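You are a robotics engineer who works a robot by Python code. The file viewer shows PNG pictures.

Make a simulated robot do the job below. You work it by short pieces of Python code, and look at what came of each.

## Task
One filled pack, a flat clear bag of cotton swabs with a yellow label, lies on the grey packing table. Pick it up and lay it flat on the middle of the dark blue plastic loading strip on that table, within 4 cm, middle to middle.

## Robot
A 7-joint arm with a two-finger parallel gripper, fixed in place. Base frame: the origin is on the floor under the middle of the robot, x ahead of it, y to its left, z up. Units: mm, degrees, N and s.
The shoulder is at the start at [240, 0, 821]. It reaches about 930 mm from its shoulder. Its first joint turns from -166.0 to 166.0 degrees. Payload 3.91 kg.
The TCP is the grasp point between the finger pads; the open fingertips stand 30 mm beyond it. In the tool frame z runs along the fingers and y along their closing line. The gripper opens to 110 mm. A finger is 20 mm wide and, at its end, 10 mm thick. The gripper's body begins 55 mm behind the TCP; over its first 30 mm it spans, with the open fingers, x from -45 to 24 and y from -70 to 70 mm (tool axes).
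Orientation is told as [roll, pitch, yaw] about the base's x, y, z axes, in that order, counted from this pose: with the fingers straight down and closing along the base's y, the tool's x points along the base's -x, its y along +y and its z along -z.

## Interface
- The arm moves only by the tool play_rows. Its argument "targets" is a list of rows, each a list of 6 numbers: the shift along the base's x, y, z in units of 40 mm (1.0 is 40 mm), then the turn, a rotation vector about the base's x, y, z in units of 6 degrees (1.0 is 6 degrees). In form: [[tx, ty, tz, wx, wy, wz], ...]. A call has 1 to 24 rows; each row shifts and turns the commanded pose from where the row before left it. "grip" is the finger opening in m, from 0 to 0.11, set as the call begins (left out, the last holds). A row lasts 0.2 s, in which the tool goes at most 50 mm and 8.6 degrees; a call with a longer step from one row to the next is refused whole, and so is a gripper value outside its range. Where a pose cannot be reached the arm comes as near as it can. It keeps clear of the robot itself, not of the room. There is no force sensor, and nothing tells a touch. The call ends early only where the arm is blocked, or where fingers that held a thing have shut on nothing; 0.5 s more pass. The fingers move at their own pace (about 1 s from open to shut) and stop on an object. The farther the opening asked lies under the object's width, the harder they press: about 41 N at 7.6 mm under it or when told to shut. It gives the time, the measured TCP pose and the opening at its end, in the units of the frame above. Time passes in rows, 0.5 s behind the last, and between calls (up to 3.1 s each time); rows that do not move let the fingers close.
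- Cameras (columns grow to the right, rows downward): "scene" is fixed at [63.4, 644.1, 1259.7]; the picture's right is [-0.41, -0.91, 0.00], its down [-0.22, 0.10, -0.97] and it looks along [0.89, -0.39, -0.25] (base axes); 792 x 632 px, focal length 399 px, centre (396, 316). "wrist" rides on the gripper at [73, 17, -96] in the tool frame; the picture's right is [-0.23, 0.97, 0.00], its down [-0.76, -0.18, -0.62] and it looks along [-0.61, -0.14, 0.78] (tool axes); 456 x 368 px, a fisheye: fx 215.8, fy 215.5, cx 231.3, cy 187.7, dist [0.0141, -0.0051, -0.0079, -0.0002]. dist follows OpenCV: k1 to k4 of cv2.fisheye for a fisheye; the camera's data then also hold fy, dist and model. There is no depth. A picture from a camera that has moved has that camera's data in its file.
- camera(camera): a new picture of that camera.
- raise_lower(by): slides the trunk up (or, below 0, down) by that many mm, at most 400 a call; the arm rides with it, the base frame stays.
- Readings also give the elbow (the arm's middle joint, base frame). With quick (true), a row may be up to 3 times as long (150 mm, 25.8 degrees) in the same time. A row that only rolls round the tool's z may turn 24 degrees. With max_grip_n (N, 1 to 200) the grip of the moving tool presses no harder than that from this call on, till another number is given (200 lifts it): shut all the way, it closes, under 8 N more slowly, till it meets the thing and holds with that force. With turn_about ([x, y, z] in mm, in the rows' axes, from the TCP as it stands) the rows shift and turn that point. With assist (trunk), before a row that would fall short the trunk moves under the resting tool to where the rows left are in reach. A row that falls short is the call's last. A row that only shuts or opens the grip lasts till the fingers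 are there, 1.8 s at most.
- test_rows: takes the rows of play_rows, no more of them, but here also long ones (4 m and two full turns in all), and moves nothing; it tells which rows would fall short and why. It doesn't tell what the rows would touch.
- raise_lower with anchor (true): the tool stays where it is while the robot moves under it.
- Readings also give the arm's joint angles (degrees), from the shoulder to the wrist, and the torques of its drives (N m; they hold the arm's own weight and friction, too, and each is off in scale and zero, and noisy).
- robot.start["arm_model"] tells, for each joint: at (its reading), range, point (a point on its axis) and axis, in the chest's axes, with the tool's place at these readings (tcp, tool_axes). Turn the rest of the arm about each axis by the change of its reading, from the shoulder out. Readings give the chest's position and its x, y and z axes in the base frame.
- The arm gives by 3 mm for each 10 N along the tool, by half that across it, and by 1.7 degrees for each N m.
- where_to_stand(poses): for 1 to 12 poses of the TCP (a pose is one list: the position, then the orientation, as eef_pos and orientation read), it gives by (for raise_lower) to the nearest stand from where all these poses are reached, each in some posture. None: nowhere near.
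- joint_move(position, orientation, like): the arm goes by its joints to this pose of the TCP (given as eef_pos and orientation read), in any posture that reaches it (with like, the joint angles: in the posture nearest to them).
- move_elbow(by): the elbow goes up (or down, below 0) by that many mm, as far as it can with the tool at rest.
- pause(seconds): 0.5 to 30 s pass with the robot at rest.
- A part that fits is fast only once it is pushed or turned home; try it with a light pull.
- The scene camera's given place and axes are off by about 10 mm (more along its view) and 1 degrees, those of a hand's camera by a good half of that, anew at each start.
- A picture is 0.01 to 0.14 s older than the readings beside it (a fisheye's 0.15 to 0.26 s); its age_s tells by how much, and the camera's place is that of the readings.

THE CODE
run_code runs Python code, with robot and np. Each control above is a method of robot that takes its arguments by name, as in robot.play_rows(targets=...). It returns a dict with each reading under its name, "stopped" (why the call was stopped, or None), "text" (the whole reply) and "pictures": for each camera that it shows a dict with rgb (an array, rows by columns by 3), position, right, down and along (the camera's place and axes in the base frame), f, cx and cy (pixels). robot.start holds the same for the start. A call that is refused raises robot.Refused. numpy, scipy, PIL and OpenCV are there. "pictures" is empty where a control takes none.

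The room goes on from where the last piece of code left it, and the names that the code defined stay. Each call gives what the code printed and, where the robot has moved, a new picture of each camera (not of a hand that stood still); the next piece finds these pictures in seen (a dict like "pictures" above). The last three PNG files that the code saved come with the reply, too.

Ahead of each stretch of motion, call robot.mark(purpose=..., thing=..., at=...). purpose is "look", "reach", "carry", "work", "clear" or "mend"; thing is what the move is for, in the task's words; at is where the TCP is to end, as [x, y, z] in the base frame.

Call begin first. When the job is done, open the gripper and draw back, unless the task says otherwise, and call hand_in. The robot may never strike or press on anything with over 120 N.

Request:
begin()

```text
The code runs in /workdir/runs/start0.
time_s: 0.0
eef_pos: [665.7, -13.6, 842.8]
orientation: [0.0, 0.0, 0.1]
grip_width: 110.1
joint angles: [54.5, 97.5, -60.6, 107.4, 107.4, -115.2, 58.7]
joint torques: [0.43, 18.16, 7.24, -2.4, -0.05, -0.09, 0.06]
elbow: [470.7, -272.8, 884.7]
trunk travel left (down, up): [-336.0, 347.0]
chest position: [140.1, 0.2, 820.8]
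chest axes: [[1.0, 0.0, 0.0], [0.0, 1.0, 0.0], [0.0, 0.0, 1.0]]
at 0 s; pictures: scene, wrist
```

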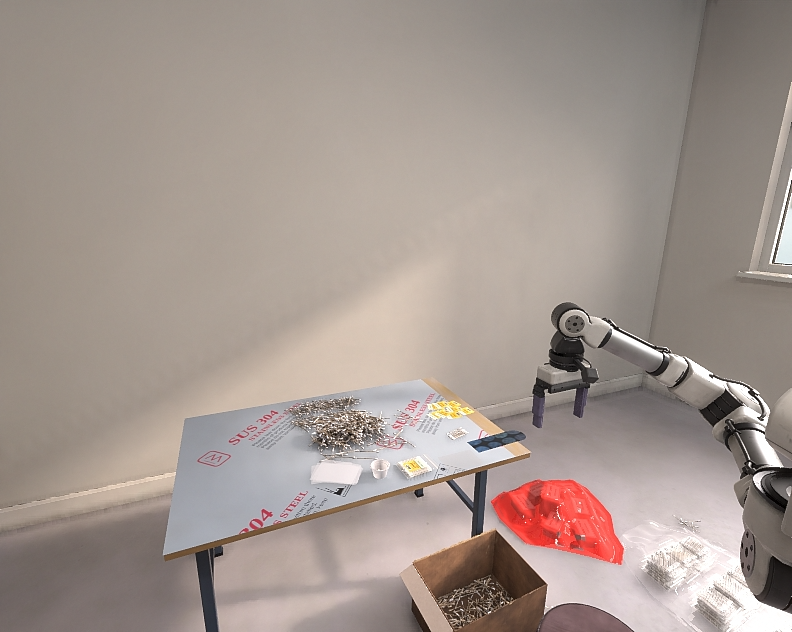

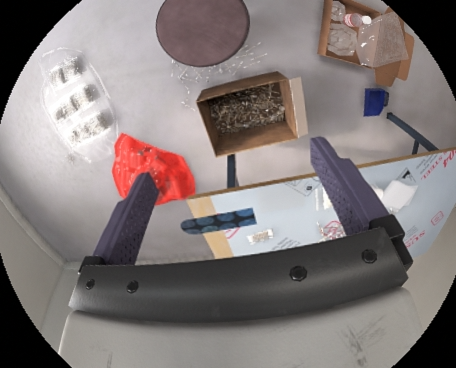

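```python
from PIL import Image
import cv2
s=robot.start
print({k:v for k,v in s.items() if k not in('pictures','text')})
for n,p in s['pictures'].items():
    print(n,{k:v for k,v in p.items() if k!='rgb'})
im=Image.fromarray(s['pictures']['scene']['rgb'])
im.crop((290,360,550,530)).resize((1300,850),Image.BICUBIC).save('a.png')
im=Image.fromarray(s['pictures']['wrist']['rgb'])
im.crop((160,120,456,280)).resize((296*5,800),Image.BICUBIC).save('b.png')
```

```text
{'stopped': None, 'time_s': 0.0, 'eef_pos': [665.7, -13.6, 842.8], 'orientation': [0.0, 0.0, 0.1], 'grip_width': 110.1, 'joint angles': [54.5, 97.5, -60.6, 107.4, 107.4, -115.2, 58.7], 'joint torques': [0.43, 18.16, 7.24, -2.4, -0.05, -0.09, 0.06], 'elbow': [470.7, -272.8, 884.7], 'trunk travel left (down, up)': [-336.0, 347.0], 'chest position': [140.1, 0.2, 820.8], 'chest axes': [[1.0, 0.0, 0.0], [0.0, 1.0, 0.0], [0.0, 0.0, 1.0]], 'arm_model': {'at': [54.54, 97.54, -60.62, 107.41, 107.38, -115.16, 58.72], 'range': [[-164.0, 164.0], [-66.0, 124.0], [-147.0, 147.0], [2.0, 147.0], [-164.0, 164.0], [-115.0, 115.0], [-172.0, 172.0]], 'point': [[100.0, 0.0, 100.0], [100.0, 0.0, 0.0], [162.1, -87.2, 14.2], [330.8, -271.0, 64.4], [411.3, -203.1, 122.9], [526.2, -13.7, 226.9], [526.2, -13.7, 156.9]], 'axis': [[0.0, 0.0, -1.0], [-0.8145, -0.5801, 0.0], [0.5751, -0.8075, 0.1312], [-0.4659, -0.1915, 0.8638], [0.4695, 0.774, 0.4248], [0.8549, -0.5187, 0.0003], [0.0, -0.0005, -1.0]], 'slides': [False, False, False, False, False, False, False], 'tcp': [526.2, -13.8, 21.9], 'tool_axes': [[-1.0, -0.0005, 0.0], [-0.0005, 1.0, -0.0005], [0.0, -0.0005, -1.0]]}}
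scene {'position': array([  63.4,  644.1, 1259.7]), 'right': array([-0.4068, -0.9135,  0.    ]), 'down': array([-0.2243,  0.0999, -0.9694]), 'along': array([ 0.8856, -0.3943, -0.2455]), 'f': 399.2, 'cx': 396.0, 'cy': 316.0, 'age_s': 0.128}
wrist {'position': array([594.1,   3.4, 938.1]), 'right': array([2.268e-01, 9.740e-01, 2.000e-04]), 'down': array([ 0.7623, -0.1777,  0.6224]), 'along': array([ 0.6062, -0.1411, -0.7828]), 'f': 215.8, 'cx': 231.3, 'cy': 187.7, 'fy': 215.5, 'dist': array([ 0.0141, -0.0051, -0.0079, -0.0002]), 'model': 'fisheye', 'age_s': 0.227}
at 0 s; pictures: a.png, b.png
```

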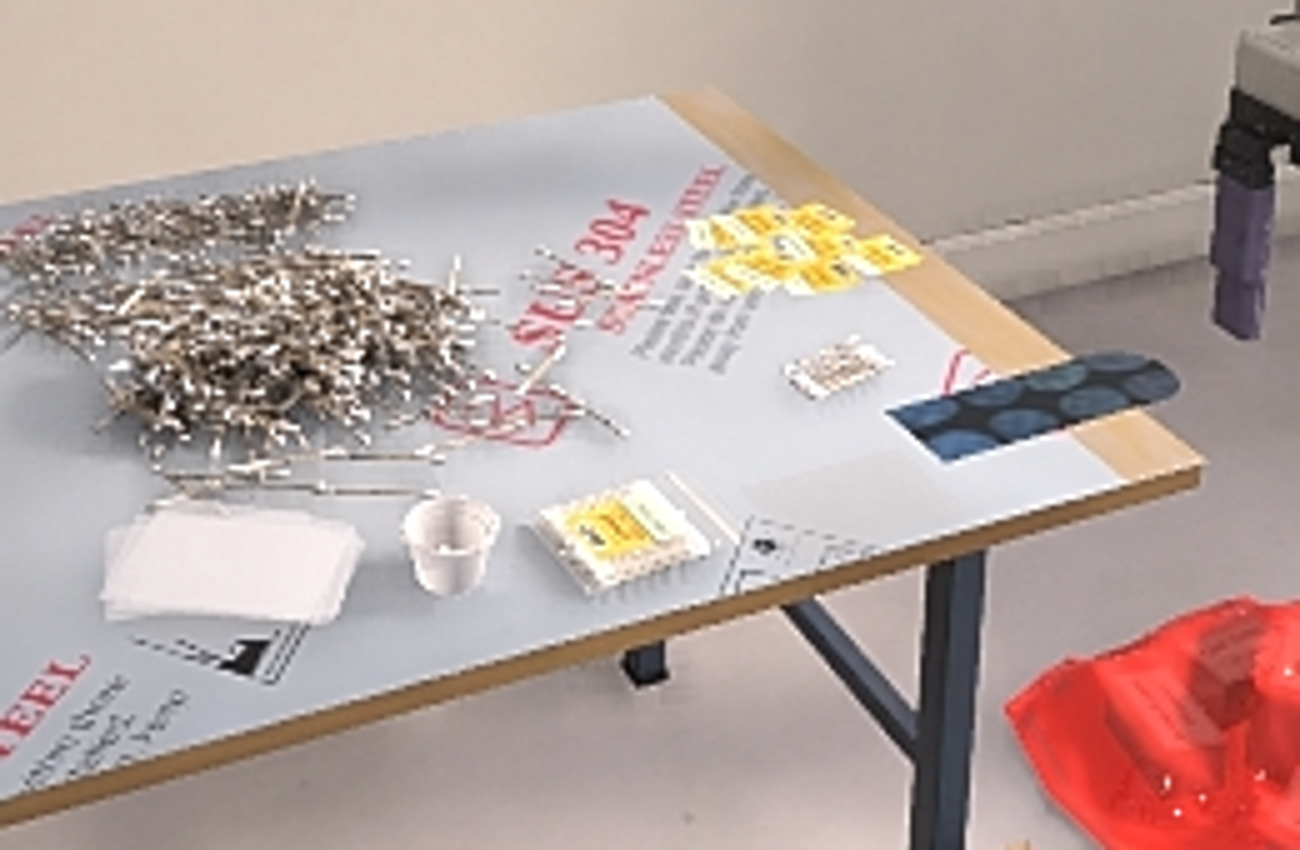

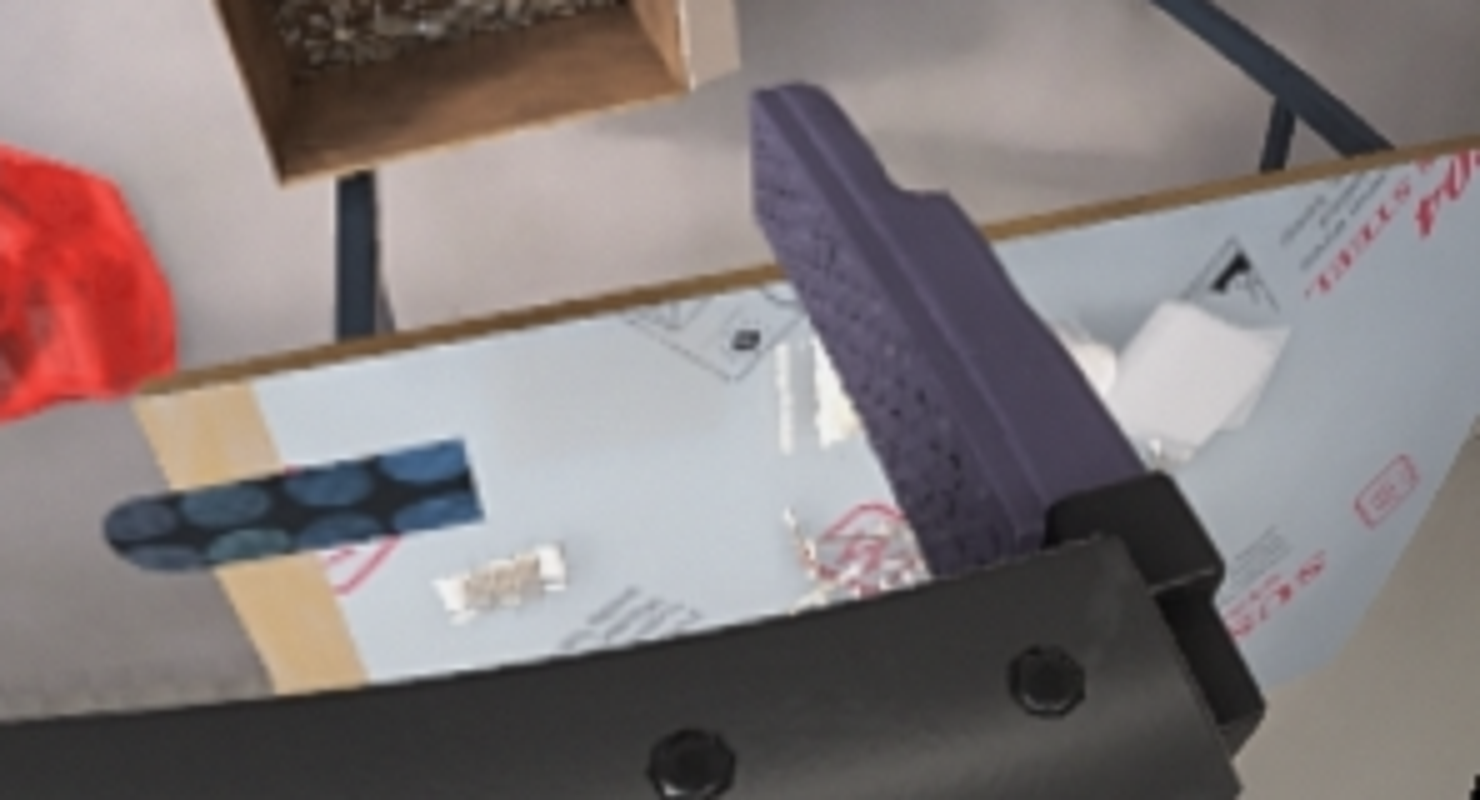

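```python
def ray(p,u,v):
    if p.get('model')=='fisheye':
        K=np.array([[p['f'],0,p['cx']],[0,p['fy'],p['cy']],[0,0,1.]])
        x,y=cv2.fisheye.undistortPoints(np.array([[[u,v]]],float),K,np.array(p['dist'],float))[0,0]
    else:
        x,y=(u-p['cx'])/p['f'],(v-p['cy'])/p['f']
    d=x*p['right']+y*p['down']+p['along']
    return np.array(p['position'],float),d/np.linalg.norm(d)
def tri(*rs):
    A=np.zeros((3,3));b=np.zeros(3)
    for o,d in rs:
        M=np.eye(3)-np.outer(d,d);A+=M;b+=M@o
    X=np.linalg.solve(A,b)
    return X,[round(float(np.linalg.norm(np.cross(X-o,d))),1) for o,d in rs]
def onz(p,u,v,z):
    o,d=ray(p,u,v);return o+d*(z-o[2])/d[2]
def proj(p,X):
    X=np.array(X,float)-p['position']
    c=np.array([X@p['right'],X@p['down'],X@p['along']])
    if p.get('model')=='fisheye':
        r=np.hypot(c[0],c[1]);t=np.arctan2(r,c[2]);k=p['dist']
        td=t*(1+k[0]*t**2+k[1]*t**4+k[2]*t**6+k[3]*t**8)
        return np.array([p['cx']+p['f']*td*c[0]/r,p['cy']+p['fy']*td*c[1]/r])
    return np.array([p['cx']+p['f']*c[0]/c[2],p['cy']+p['f']*c[1]/c[2]])
S0=s['pictures']['scene'];W0=s['pictures']['wrist']
np.set_printoptions(precision=1,suppress=True)
A=lambda u,v:(290+u/5,360+v/5)
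B=lambda u,v:(160+u/5-.5,120+v/5-.5)
for n,a,b in [('strip near',(944,463),(464,439)),('strip far',(886,411),(484,519)),('corner',(1207,462),(133,397)),('mark',(765,546),(746,340)),('sheet corner',(1125,483),(247,383)),('seal far',(668,472),(787,452)),('tri',(752,515),(733,381)),('black',(245,665),(1238,268))]:
    print(n,*tri(ray(S0,*A(*a)),ray(W0,*B(*b))))
Image.fromarray(S0['rgb']).crop((385,440,455,490)).resize((1400,1000),Image.BICUBIC).save('a.png')
```

```text
strip near [957.6 -30.4 553.3] [4.9, 4.9]
strip far [1017.3  -28.9  555.2] [4.0, 4.0]
corner [ 899.7 -184.3  547. ] [5.5, 5.5]
mark [929.8 112.1 552.2] [3.4, 3.4]
sheet corner [ 907.  -127.6  543.2] [5.1, 5.1]
seal far [1006.3  133.9  559.2] [2.3, 2.3]
tri [954.5 105.5 553.9] [2.2, 2.2]
black [948.2 414.6 554.4] [2.0, 2.0]
at 0 s; pictures: a.png
```

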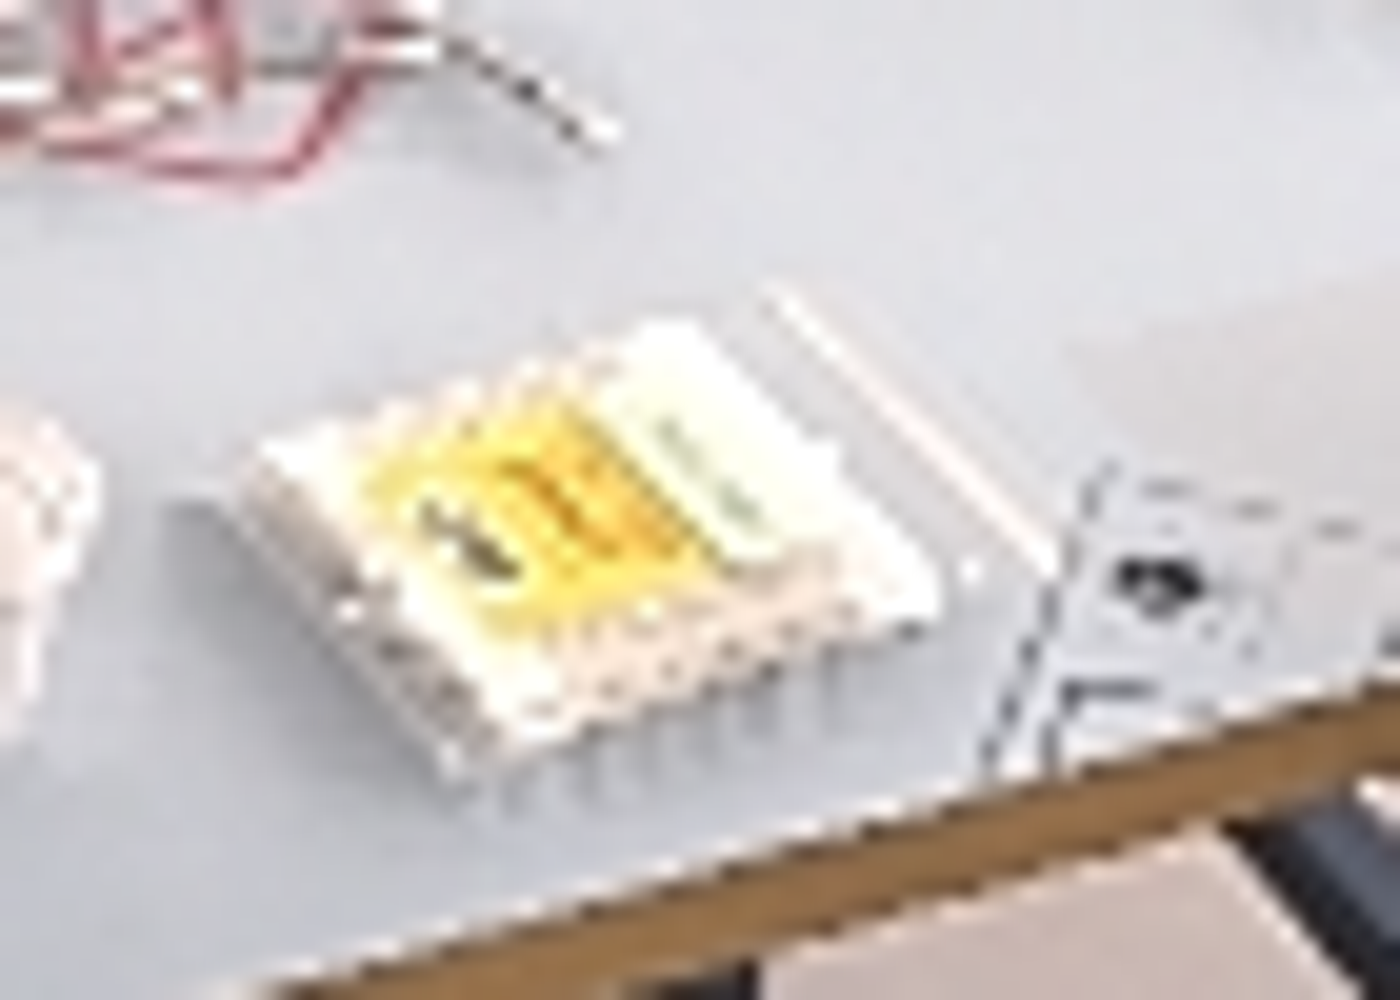

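```python
def projN(p,X):
    X=X-p['position']
    c=np.stack([X@p['right'],X@p['down'],X@p['along']],-1)
    if p.get('model')=='fisheye':
        r=np.hypot(c[...,0],c[...,1])+1e-9;t=np.arctan2(r,c[...,2]);k=p['dist']
        td=t*(1+k[0]*t**2+k[1]*t**4+k[2]*t**6+k[3]*t**8)
        return p['cx']+p['f']*td*c[...,0]/r,p['cy']+p['fy']*td*c[...,1]/r
    return p['cx']+p['f']*c[...,0]/c[...,2]-.5,p['cy']+p['f']*c[...,1]/c[...,2]-.5
def top(p,z,x0,x1,y0,y1,k=2,step=50):
    xs=x1-(np.arange(int((x1-x0)*k))+.5)/k; ys=y1-(np.arange(int((y1-y0)*k))+.5)/k
    X,Y=np.meshgrid(xs,ys,indexing='ij')
    u,v=projN(p,np.stack([X,Y,np.full_like(X,z)],-1))
    o=cv2.remap(np.ascontiguousarray(p['rgb']),u.astype('f4'),v.astype('f4'),cv2.INTER_CUBIC)
    for x in range(int(np.ceil(x0/step)*step),int(x1)+1,step):
        cv2.putText(o,str(x),(2,int((x1-x)*k)+4),0,.45,(255,0,0),1)
        for y in range(int(np.ceil(y0/step)*step),int(y1)+1,step):
            cv2.drawMarker(o,(int((y1-y)*k),int((x1-x)*k)),(0,160,0),cv2.MARKER_CROSS,7,1)
    for y in range(int(np.ceil(y0/step)*step),int(y1)+1,step):
        cv2.putText(o,str(y),(int((y1-y)*k)-12,12),0,.45,(255,0,0),1)
    return o
Image.fromarray(np.vstack([top(S0,552,870,1130,-280,380),top(W0,552,870,1130,-280,380)])).save('a.png')
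for yaw in (90,-90,0):
    print(yaw,robot.where_to_stand(poses=[[965,185,585,0,0,yaw],[965,185,700,0,0,yaw],[985,-130,585,0,0,yaw],[985,-130,700,0,0,yaw]])['text'])
```

```text
90 by: None
-90 by: None
0 by: None
at 0 s; pictures: scene, wrist, a.png
```

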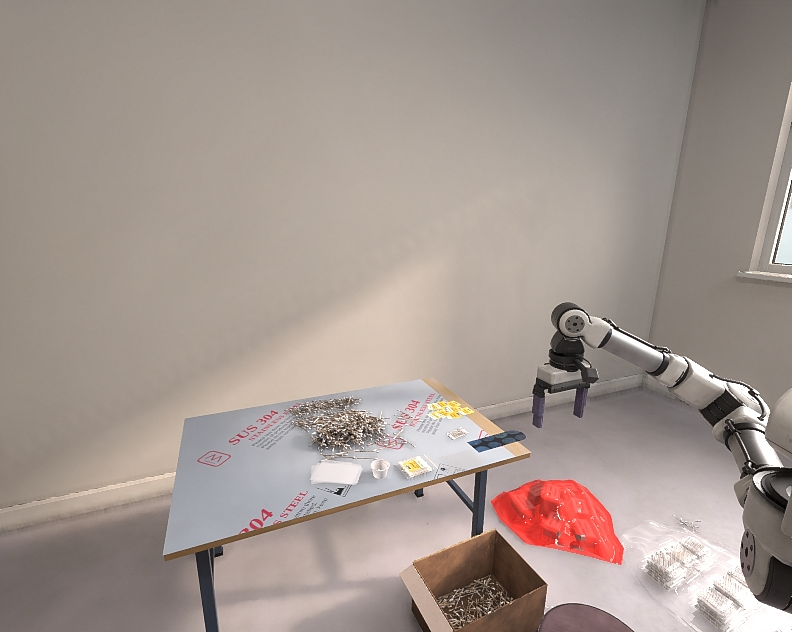

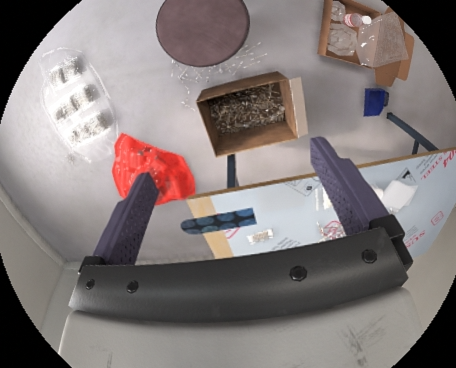

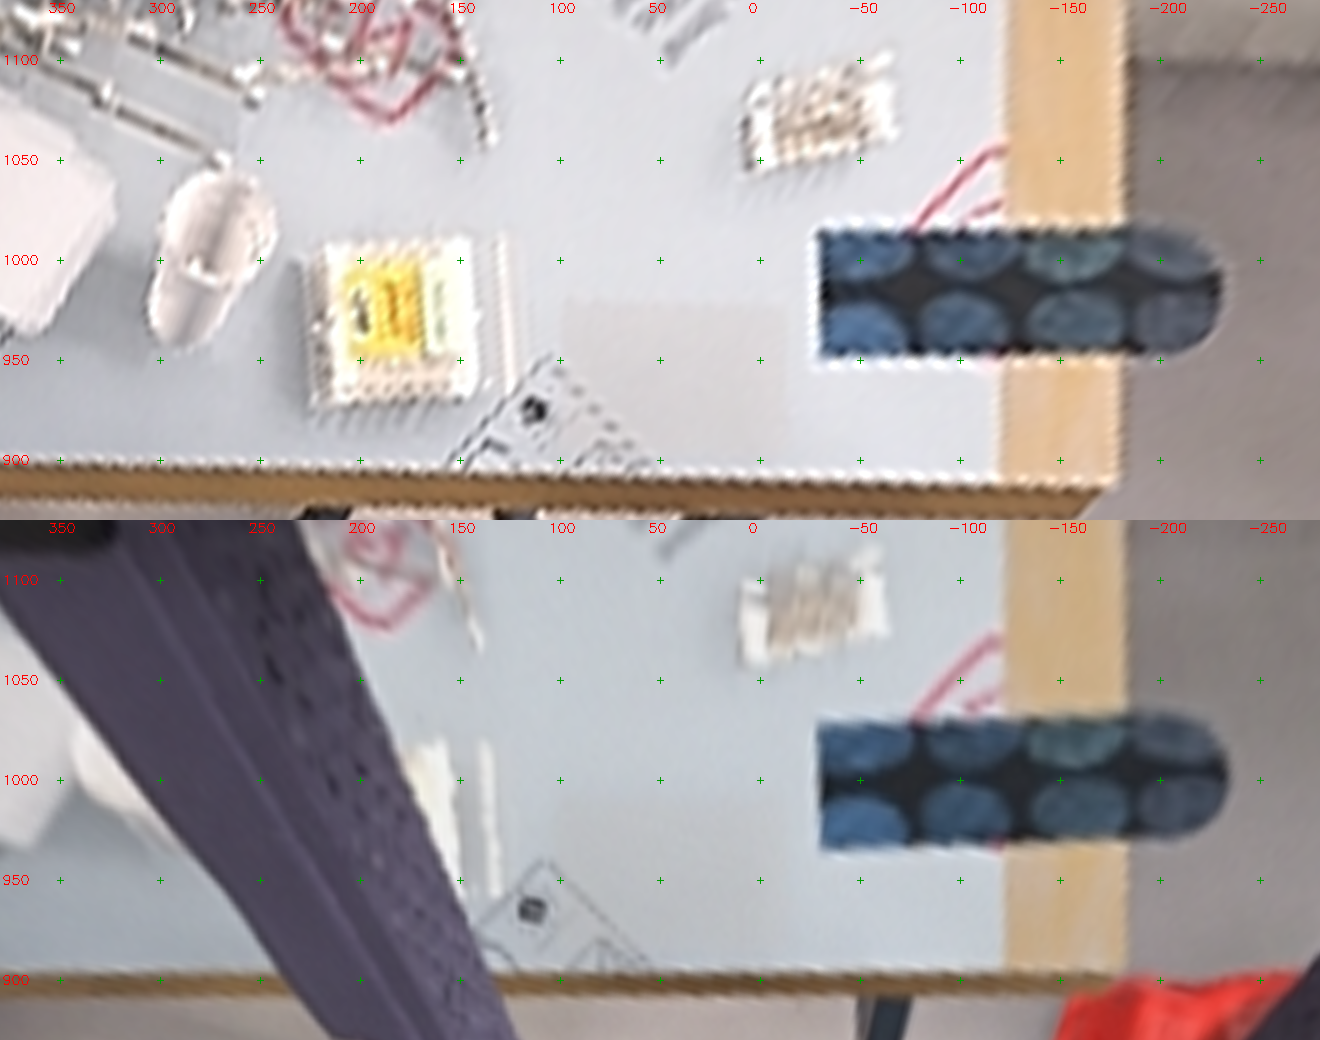

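```python
from scipy.spatial.transform import Rotation as Rot
def Rm(o): return Rot.from_euler('xyz',o,degrees=True)
def rows_to(p0,o0,p1,o1,n):
    t=np.linspace(0,1,n+1); e=t*t*(3-2*t); d=np.diff(e)
    dp=np.array(p1,float)-np.array(p0,float); rv=(Rm(o1)*Rm(o0).inv()).as_rotvec(degrees=True)
    return [list(map(float,np.r_[dp*k/40,rv*k/6])) for k in d]
p0,o0=s['eef_pos'],s['orientation']
for pit in (-18,-22,-26):
    O=[0,pit,3.5]
    r=rows_to(p0,o0,[925,174,700],O,1)+rows_to([925,174,700],O,[965,177,583],O,1)+rows_to([965,177,583],O,[965,177,660],O,1)+rows_to([965,177,660],O,[985,-131,660],[0,pit,0],1)+rows_to([985,-131,660],O,[985,-131,585],O,1)
    print(pit,robot.test_rows(targets=r)['text'])
```

```text
-18 every row is in reach
-22 every row is in reach
-26 every row is in reach
at 0 s; pictures: scene, wrist
```

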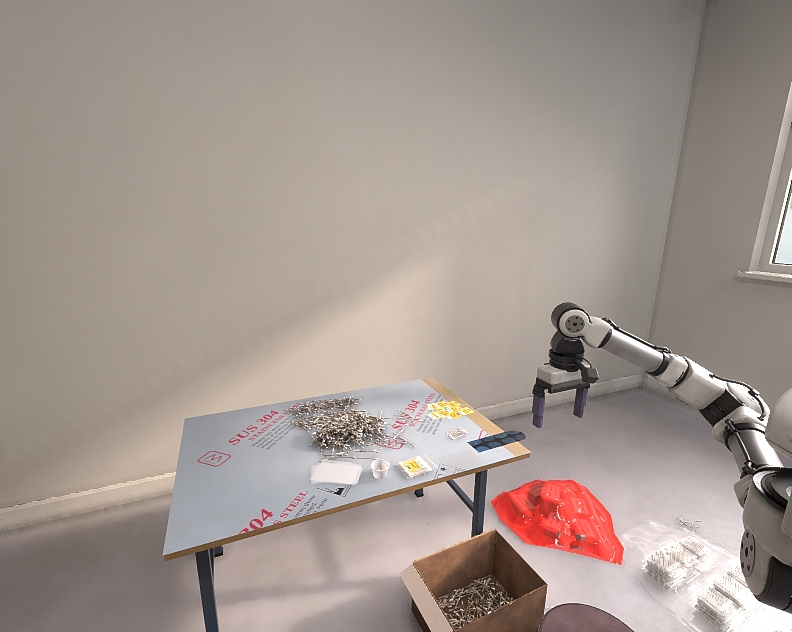

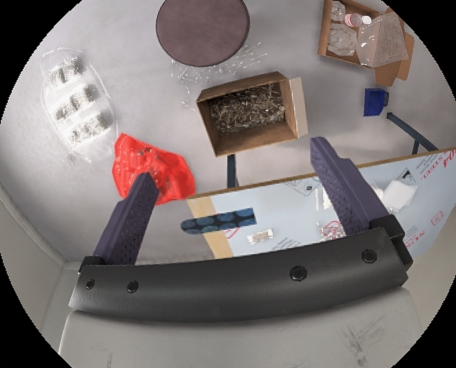

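```python
O=[0,-20,3.5]; P1=[928,174,690]
robot.mark(purpose='reach',thing='filled pack of cotton swabs',at=P1)
r1=robot.play_rows(targets=rows_to(p0,o0,P1,O,13),grip=0.11)
print(r1['text'])
```

```text
time_s: 3.1
eef_pos: [928.5, 175.0, 688.4]
orientation: [-0.2, -19.8, 3.5]
grip_width: 110.1
joint angles: [17.2, 95.6, -88.5, 65.1, 80.3, -79.7, 45.5]
joint torques: [0.88, 25.81, 7.79, -0.75, -0.39, 0.24, 0.12]
elbow: [592.6, -74.0, 855.9]
joints allow a turn about the tool's z of: [130.0, -210.0]
trunk travel left (down, up): [-336.0, 347.0]
chest position: [138.9, -0.6, 819.9]
chest axes: [[1.0, 0.0, 0.0], [0.0, 1.0, 0.0], [0.0, 0.0, 1.0]]
at 3 s; pictures: scene, wrist
```

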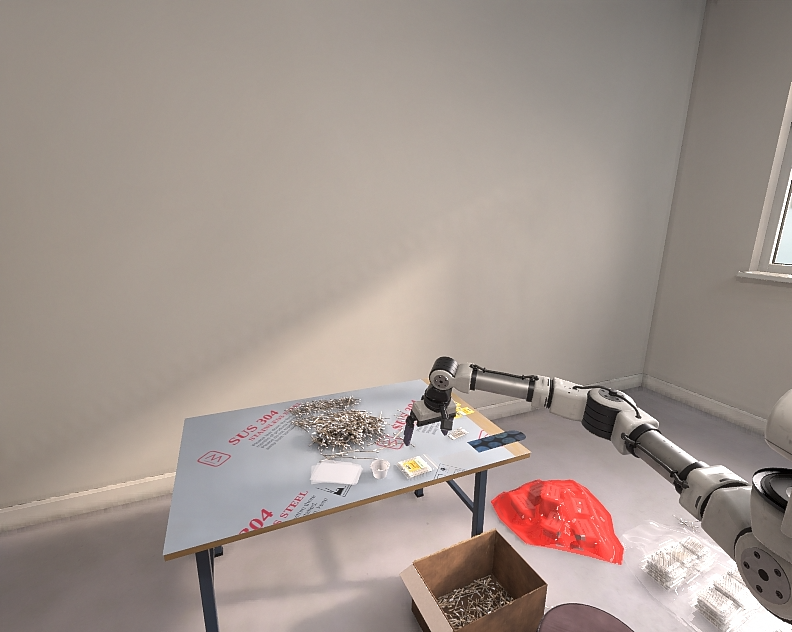

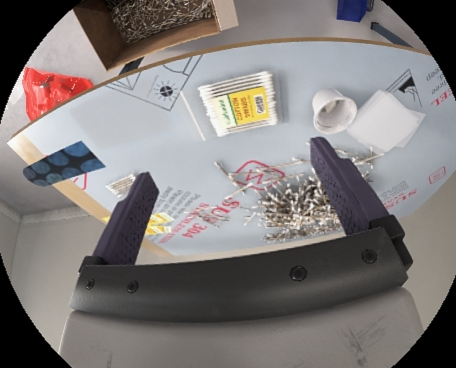

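```python
def avg(cam,n=5):
    ps=[robot.camera(camera=cam)['pictures'][cam] for _ in range(n)]
    p=dict(ps[-1]);p['rgb']=np.clip(np.mean([q['rgb'].astype(float) for q in ps],0)+.5,0,255).astype('u1');return p
W1=avg('wrist');S1=avg('scene')
np.set_printoptions(precision=3,suppress=True)
print({k:v for k,v in W1.items() if k!='rgb'})
Image.fromarray(W1['rgb']).crop((160,50,310,160)).resize((1500,1100),Image.BICUBIC).save('a.png')
Image.fromarray(np.vstack([top(W1,552,870,1130,-280,380),top(W0,552,870,1130,-280,380)])).save('b.png')
Image.fromarray(top(W1,556,900,1040,90,290,k=7,step=20)).save('c.png')
```

```text
{'position': array([827.6, 185.9, 753.5]), 'right': array([0.155, 0.985, 0.076]), 'down': array([ 0.513, -0.146,  0.846]), 'along': array([ 0.844, -0.093, -0.528]), 'f': 215.8, 'cx': 231.3, 'cy': 187.7, 'fy': 215.5, 'dist': array([ 0.014, -0.005, -0.008, -0.   ]), 'model': 'fisheye', 'age_s': 0.197}
at 3 s; pictures: a.png, b.png, c.png
```

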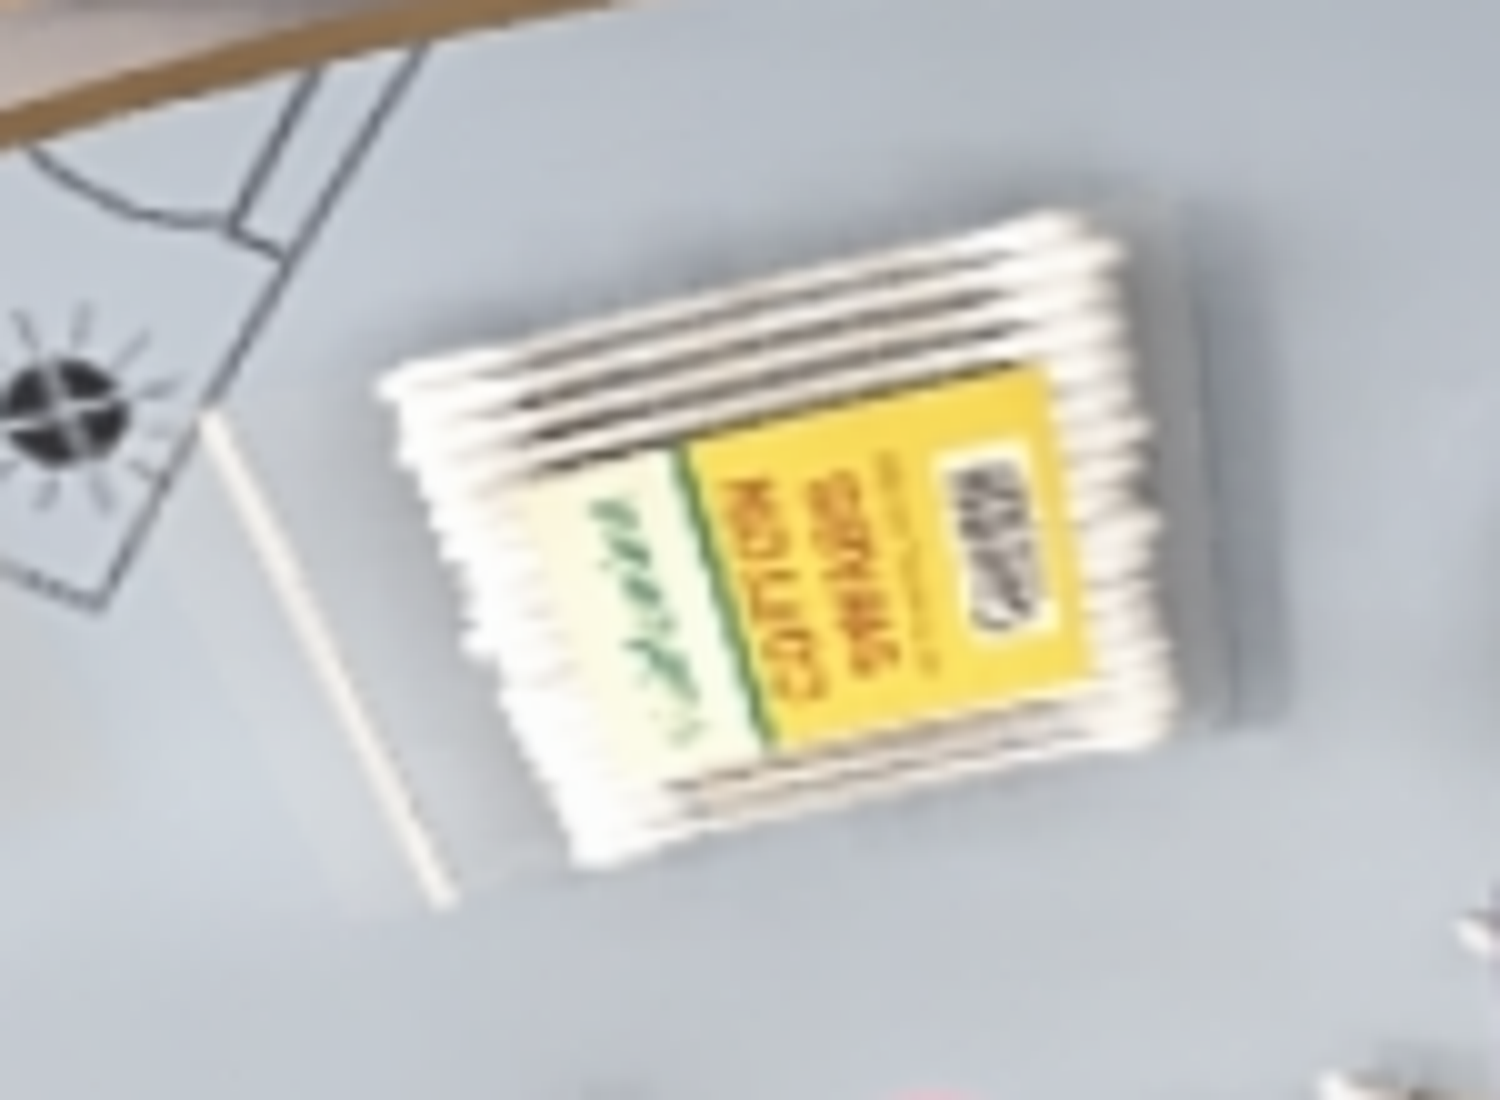

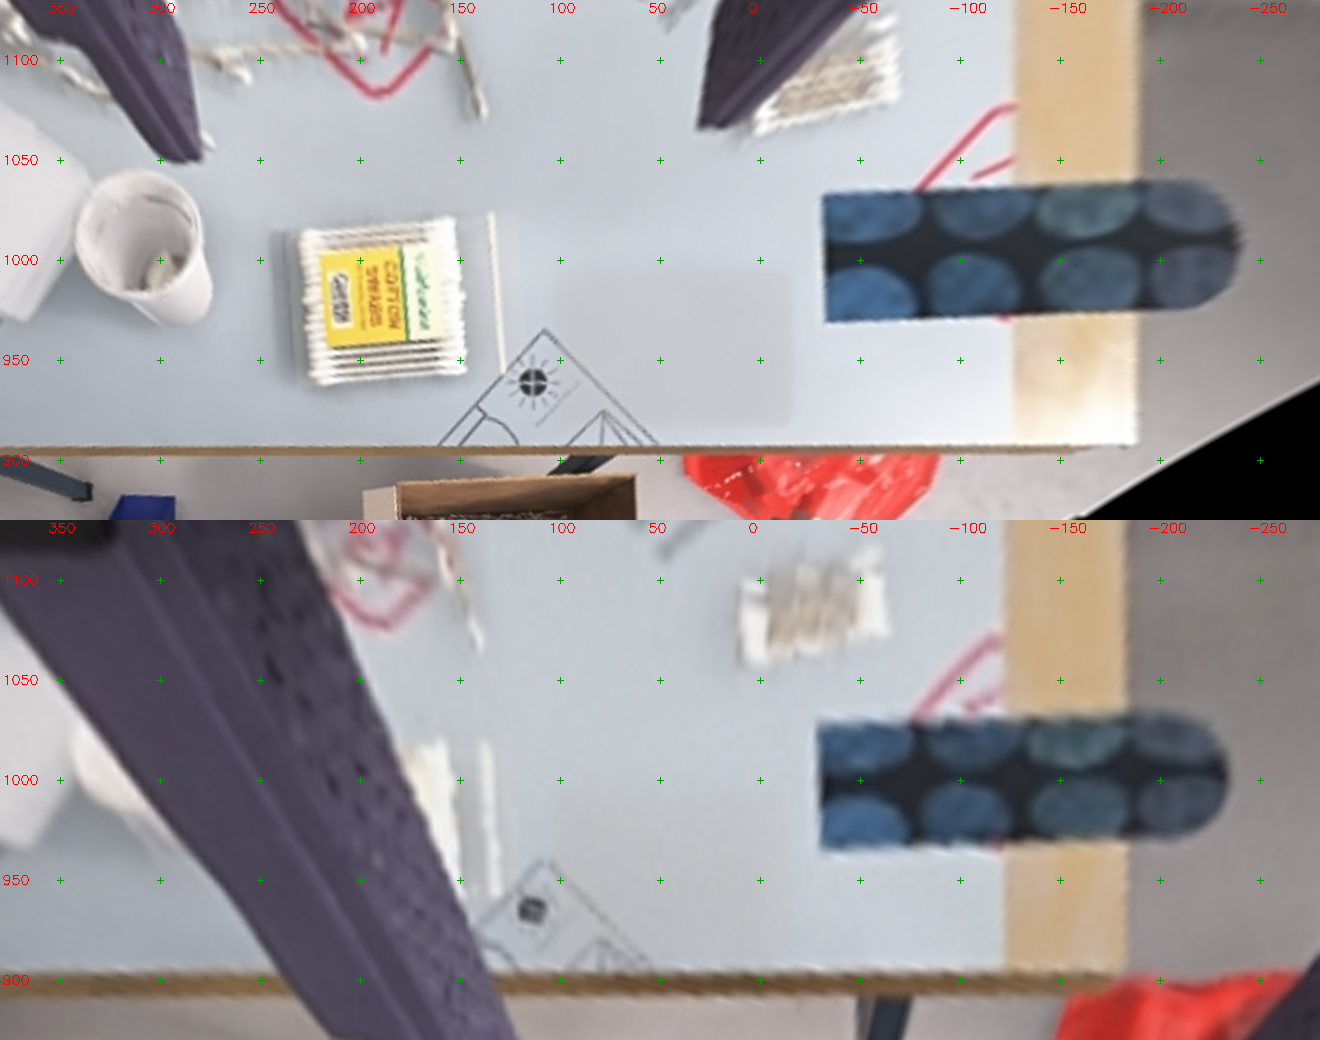

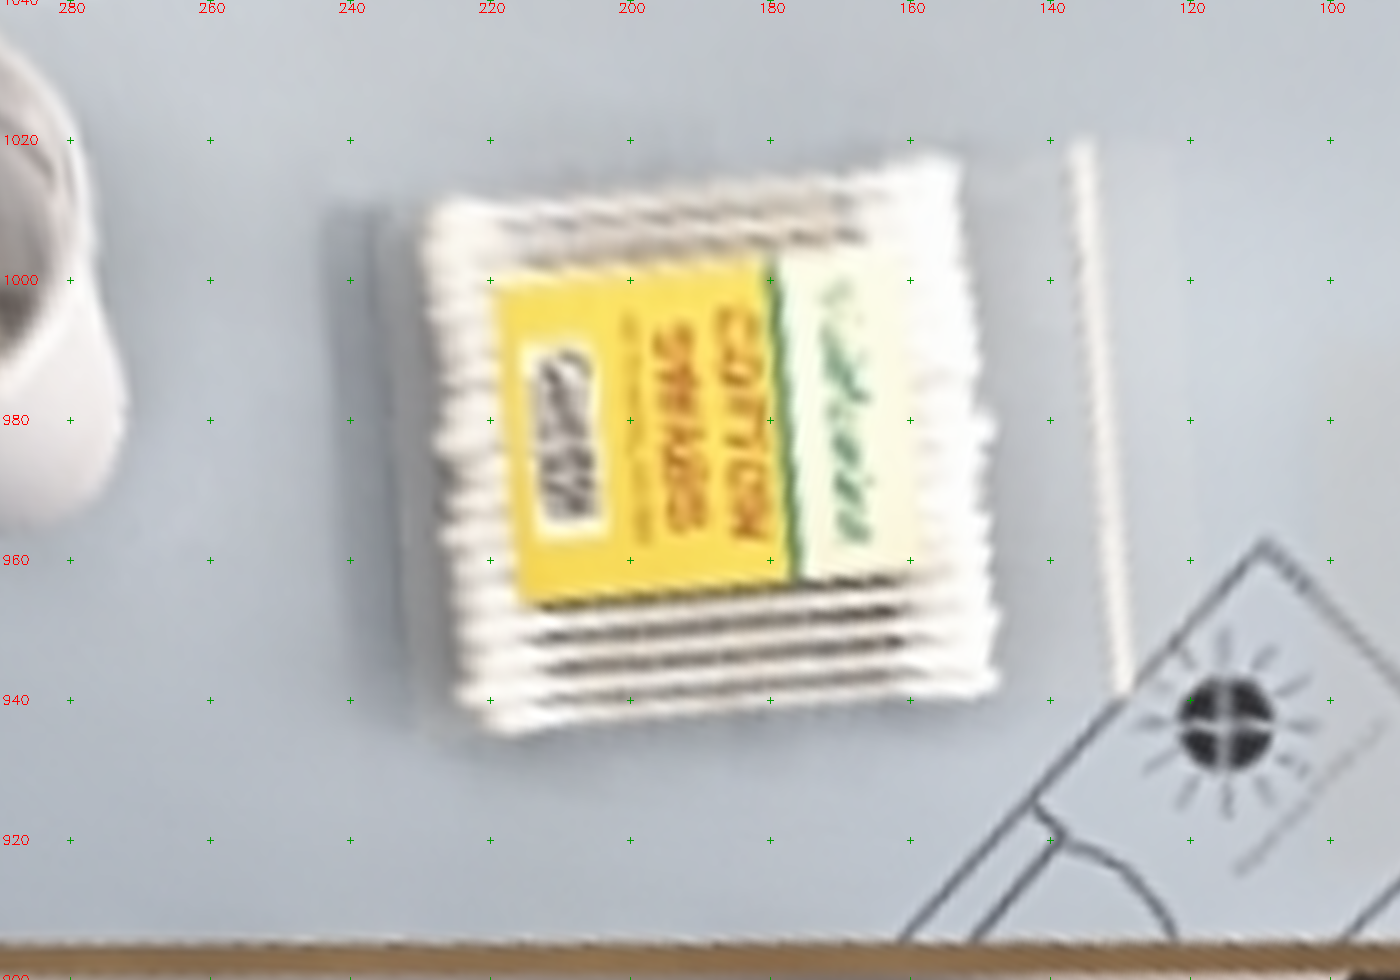

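```python
im=Image.fromarray(W1['rgb']);im0=Image.fromarray(W0['rgb'])
a=np.hstack([np.array(im0.crop((90,160,170,280)).resize((640,960),Image.BICUBIC)),np.array(im0.crop((300,125,400,245)).resize((800,960),Image.BICUBIC))])
Image.fromarray((255*(a/255.)**.7).astype('u1')).save('a.png')
a=np.hstack([np.array(Image.fromarray(S0['rgb']).crop((520,350,610,440)).resize((720,720),Image.BICUBIC)),np.array(Image.fromarray(S1['rgb']).crop((385,395,475,485)).resize((720,720),Image.BICUBIC))])
Image.fromarray(a).save('b.png')
R0=np.diag([-1.,1,-1])
def toolpt(r,q): return np.array(r['eef_pos'])+Rm(r['orientation']).as_matrix()@R0@np.array(q,float)
for q in [(10,55,30),(-10,55,30),(10,65,30),(10,-55,30),(-10,-55,30),(10,-65,30)]:
    print(q,proj(W0,toolpt(s,q)),proj(S0,toolpt(s,q)),proj(S1,toolpt(r1,q)))
t=top(W1,558,900,1040,90,290,k=7,step=20).astype(float)
Image.fromarray(np.clip((t-140)*3,0,255).astype('u1')).save('c.png')
```

```text
(10, 55, 30) [310.137 129.177] [537.797 425.977] [406.221 445.856]
(-10, 55, 30) [311.199 155.186] [531.31  421.778] [402.902 440.219]
(10, 65, 30) [324.295 127.006] [534.245 426.94 ] [402.955 446.83 ]
(10, -55, 30) [152.066 162.124] [574.84  415.935] [440.438 435.649]
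(-10, -55, 30) [162.991 183.842] [567.954 412.121] [436.825 430.385]
(10, -65, 30) [140.475 165.177] [578.034 415.069] [443.401 434.765]
at 3 s; pictures: a.png, b.png, c.png
```

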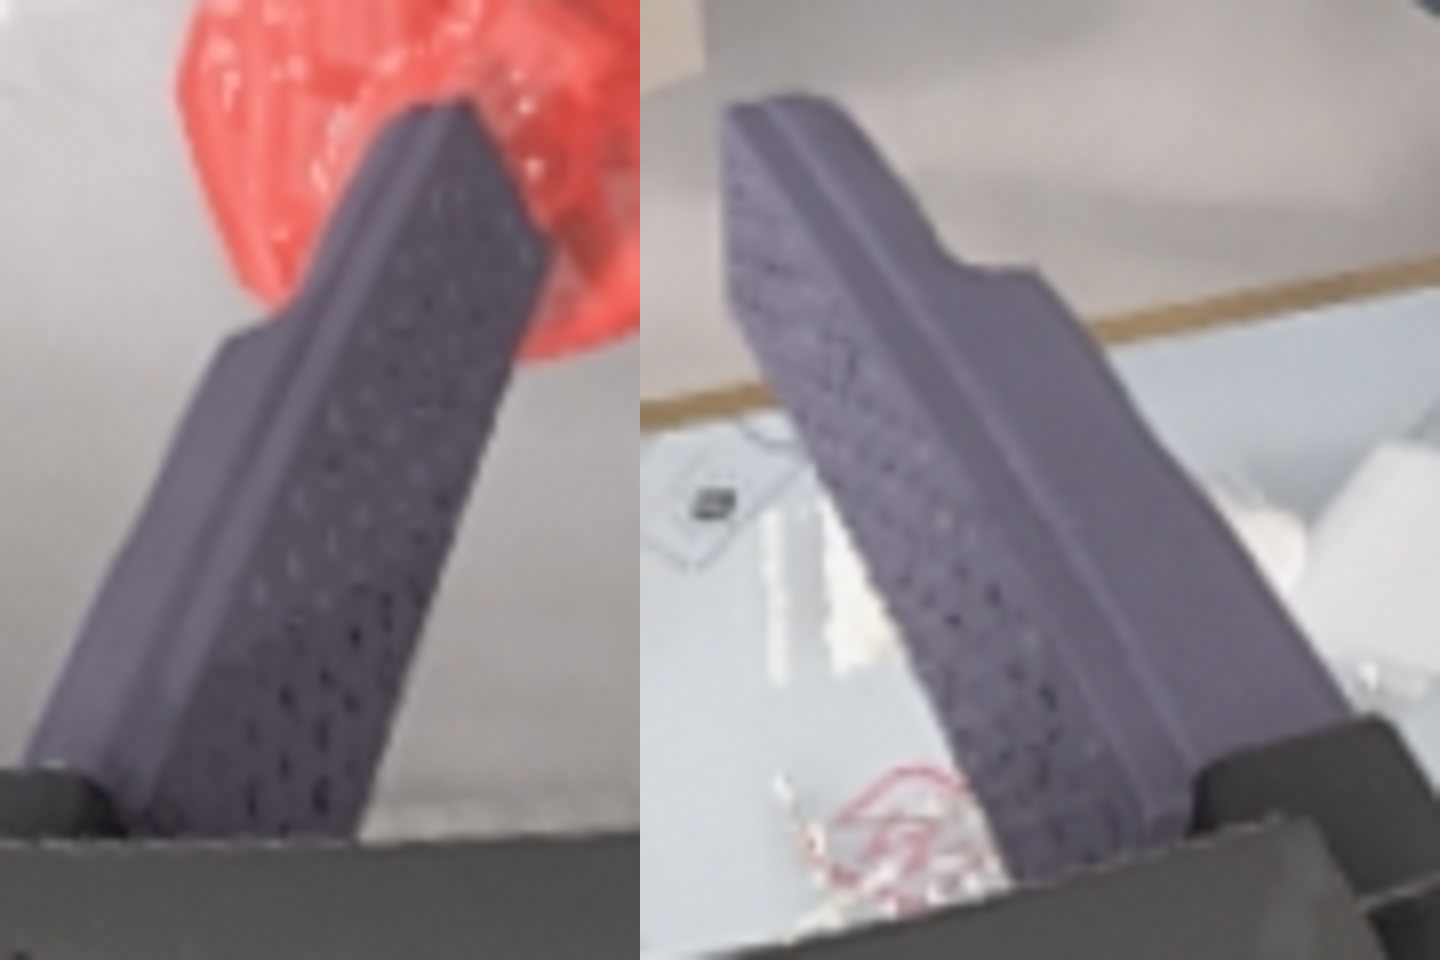

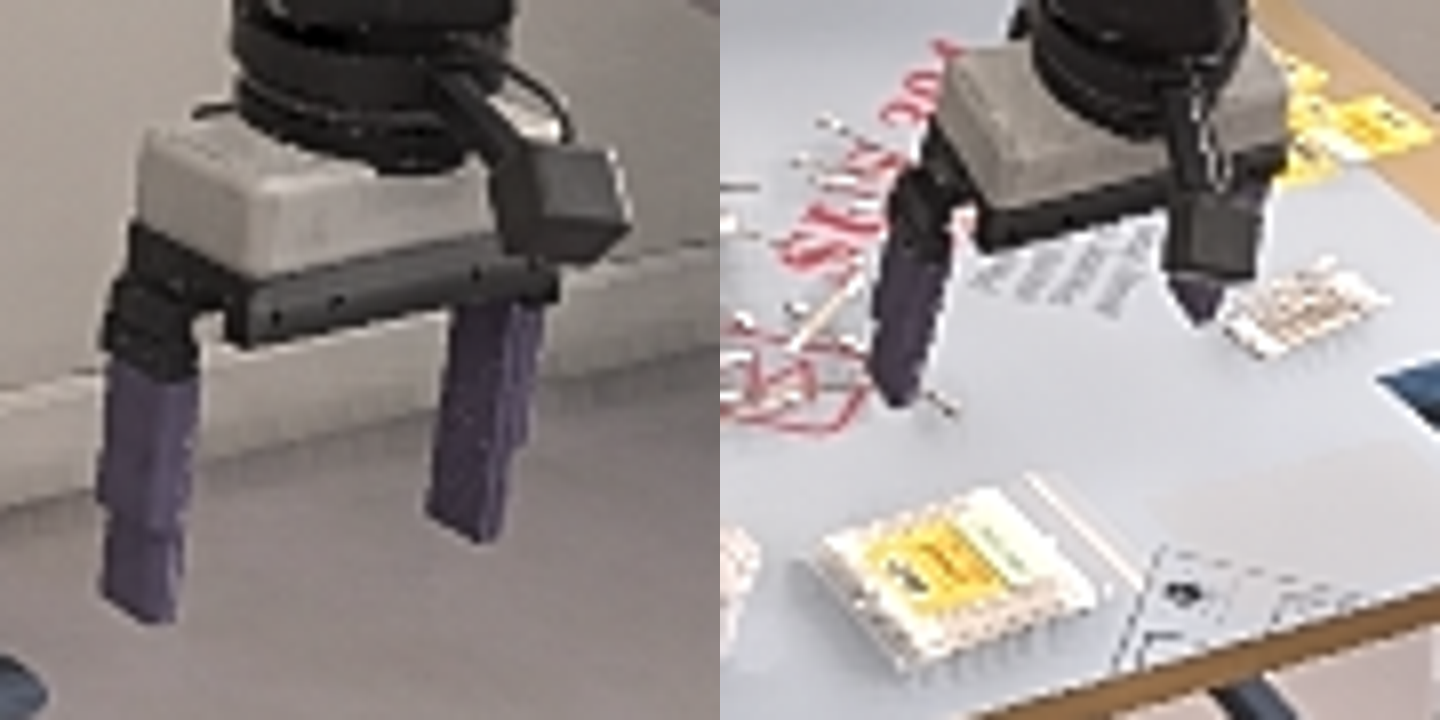

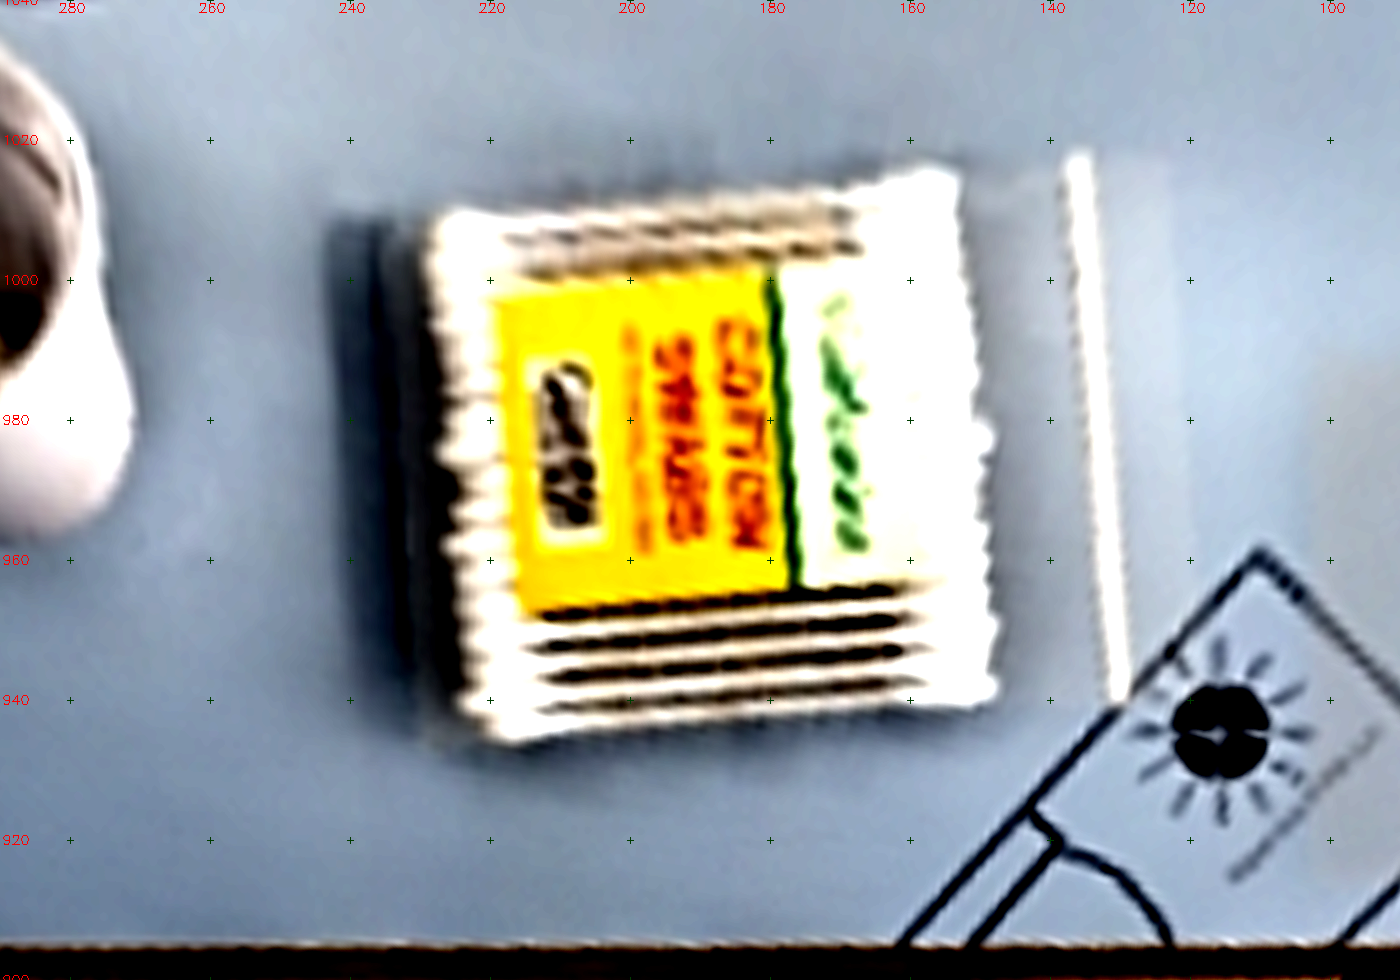

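```python
from scipy.optimize import least_squares
def patch(p,z,x,y,h,k=2):
    xs=x+h-(np.arange(int(2*h*k))+.5)/k; ys=y+h-(np.arange(int(2*h*k))+.5)/k
    X,Y=np.meshgrid(xs,ys,indexing='ij')
    u,v=projN(p,np.stack([X,Y,np.full_like(X,z)],-1))
    return cv2.remap(np.ascontiguousarray(p['rgb']).astype('f4'),u.astype('f4'),v.astype('f4'),cv2.INTER_CUBIC)
def match(pa,pb,z,x,y,h,m=22,k=2,bl=3):
    T=cv2.GaussianBlur(patch(pa,z,x,y,h,k),(0,0),bl); I=cv2.GaussianBlur(patch(pb,z,x,y,h+m,k),(0,0),bl*.7)
    C=cv2.matchTemplate(I,T,cv2.TM_CCOEFF_NORMED); i,j=np.unravel_index(C.argmax(),C.shape)
    di=dj=0
    if 0<i<C.shape[0]-1 and 0<j<C.shape[1]-1:
        di=.5*(C[i-1,j]-C[i+1,j])/(C[i-1,j]-2*C[i,j]+C[i+1,j]); dj=.5*(C[i,j-1]-C[i,j+1])/(C[i,j-1]-2*C[i,j]+C[i,j+1])
    return np.array([x+m-(i+di)/k,y+m-(j+dj)/k,z]),C.max()
feats=[(939,114,14),(970,-33,16),(1032,-32,14),(973,-127,16),(1036,-127,16),(975,-188,14),(1038,-189,14),(1084,191,14),(1074,-122,12),(1008,-85,25),(1008,-140,25)]
M=[]
for x,y,h in feats:
    a,ca=match(W1,W0,552,x,y,h); b,cb=match(W1,S0,552,x,y,h,m=30)
    print((x,y),a-[x,y,552],round(float(ca),2),b-[x,y,552],round(float(cb),2))
    M.append({'W1':proj(W1,[x,y,552]),'W0':proj(W0,a),'S':proj(S0,b)})
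Image.fromarray(np.vstack([top(p,552,880,1120,250,800) for p in (W1,W0,S0)])).save('a.png')
```

```text
(939, 114) [-3.644  0.507  0.   ] 0.97 [-14.081  -0.857   0.   ] 0.94
(970, -33) [-3.958  2.333  0.   ] 1.0 [-17.575   2.352   0.   ] 0.99
(1032, -32) [-5.429  2.235  0.   ] 0.99 [-18.833   1.849   0.   ] 0.98
(973, -127) [-4.264  4.893  0.   ] 0.99 [-19.874   5.956   0.   ] 0.99
(1036, -127) [-5.915  3.756  0.   ] 0.99 [-21.454   5.916   0.   ] 0.98
(975, -188) [-3.863  5.685  0.   ] 0.99 [-21.392   8.715   0.   ] 0.98
(1038, -189) [-6.15   5.583  0.   ] 0.98 [-22.838   6.955   0.   ] 0.98
(1084, 191) [-5.178 -0.968  0.   ] 0.89 [-12.178  -4.364   0.   ] 0.9
(1074, -122) [-6.876  4.623  0.   ] 0.94 [-21.623   4.295   0.   ] 0.96
(1008, -85) [-5.839  3.583  0.   ] 0.95 [-20.083   4.009   0.   ] 0.92
(1008, -140) [-5.156  4.573  0.   ] 0.98 [-21.434   6.065   0.   ] 0.94
at 3 s; pictures: a.png
```

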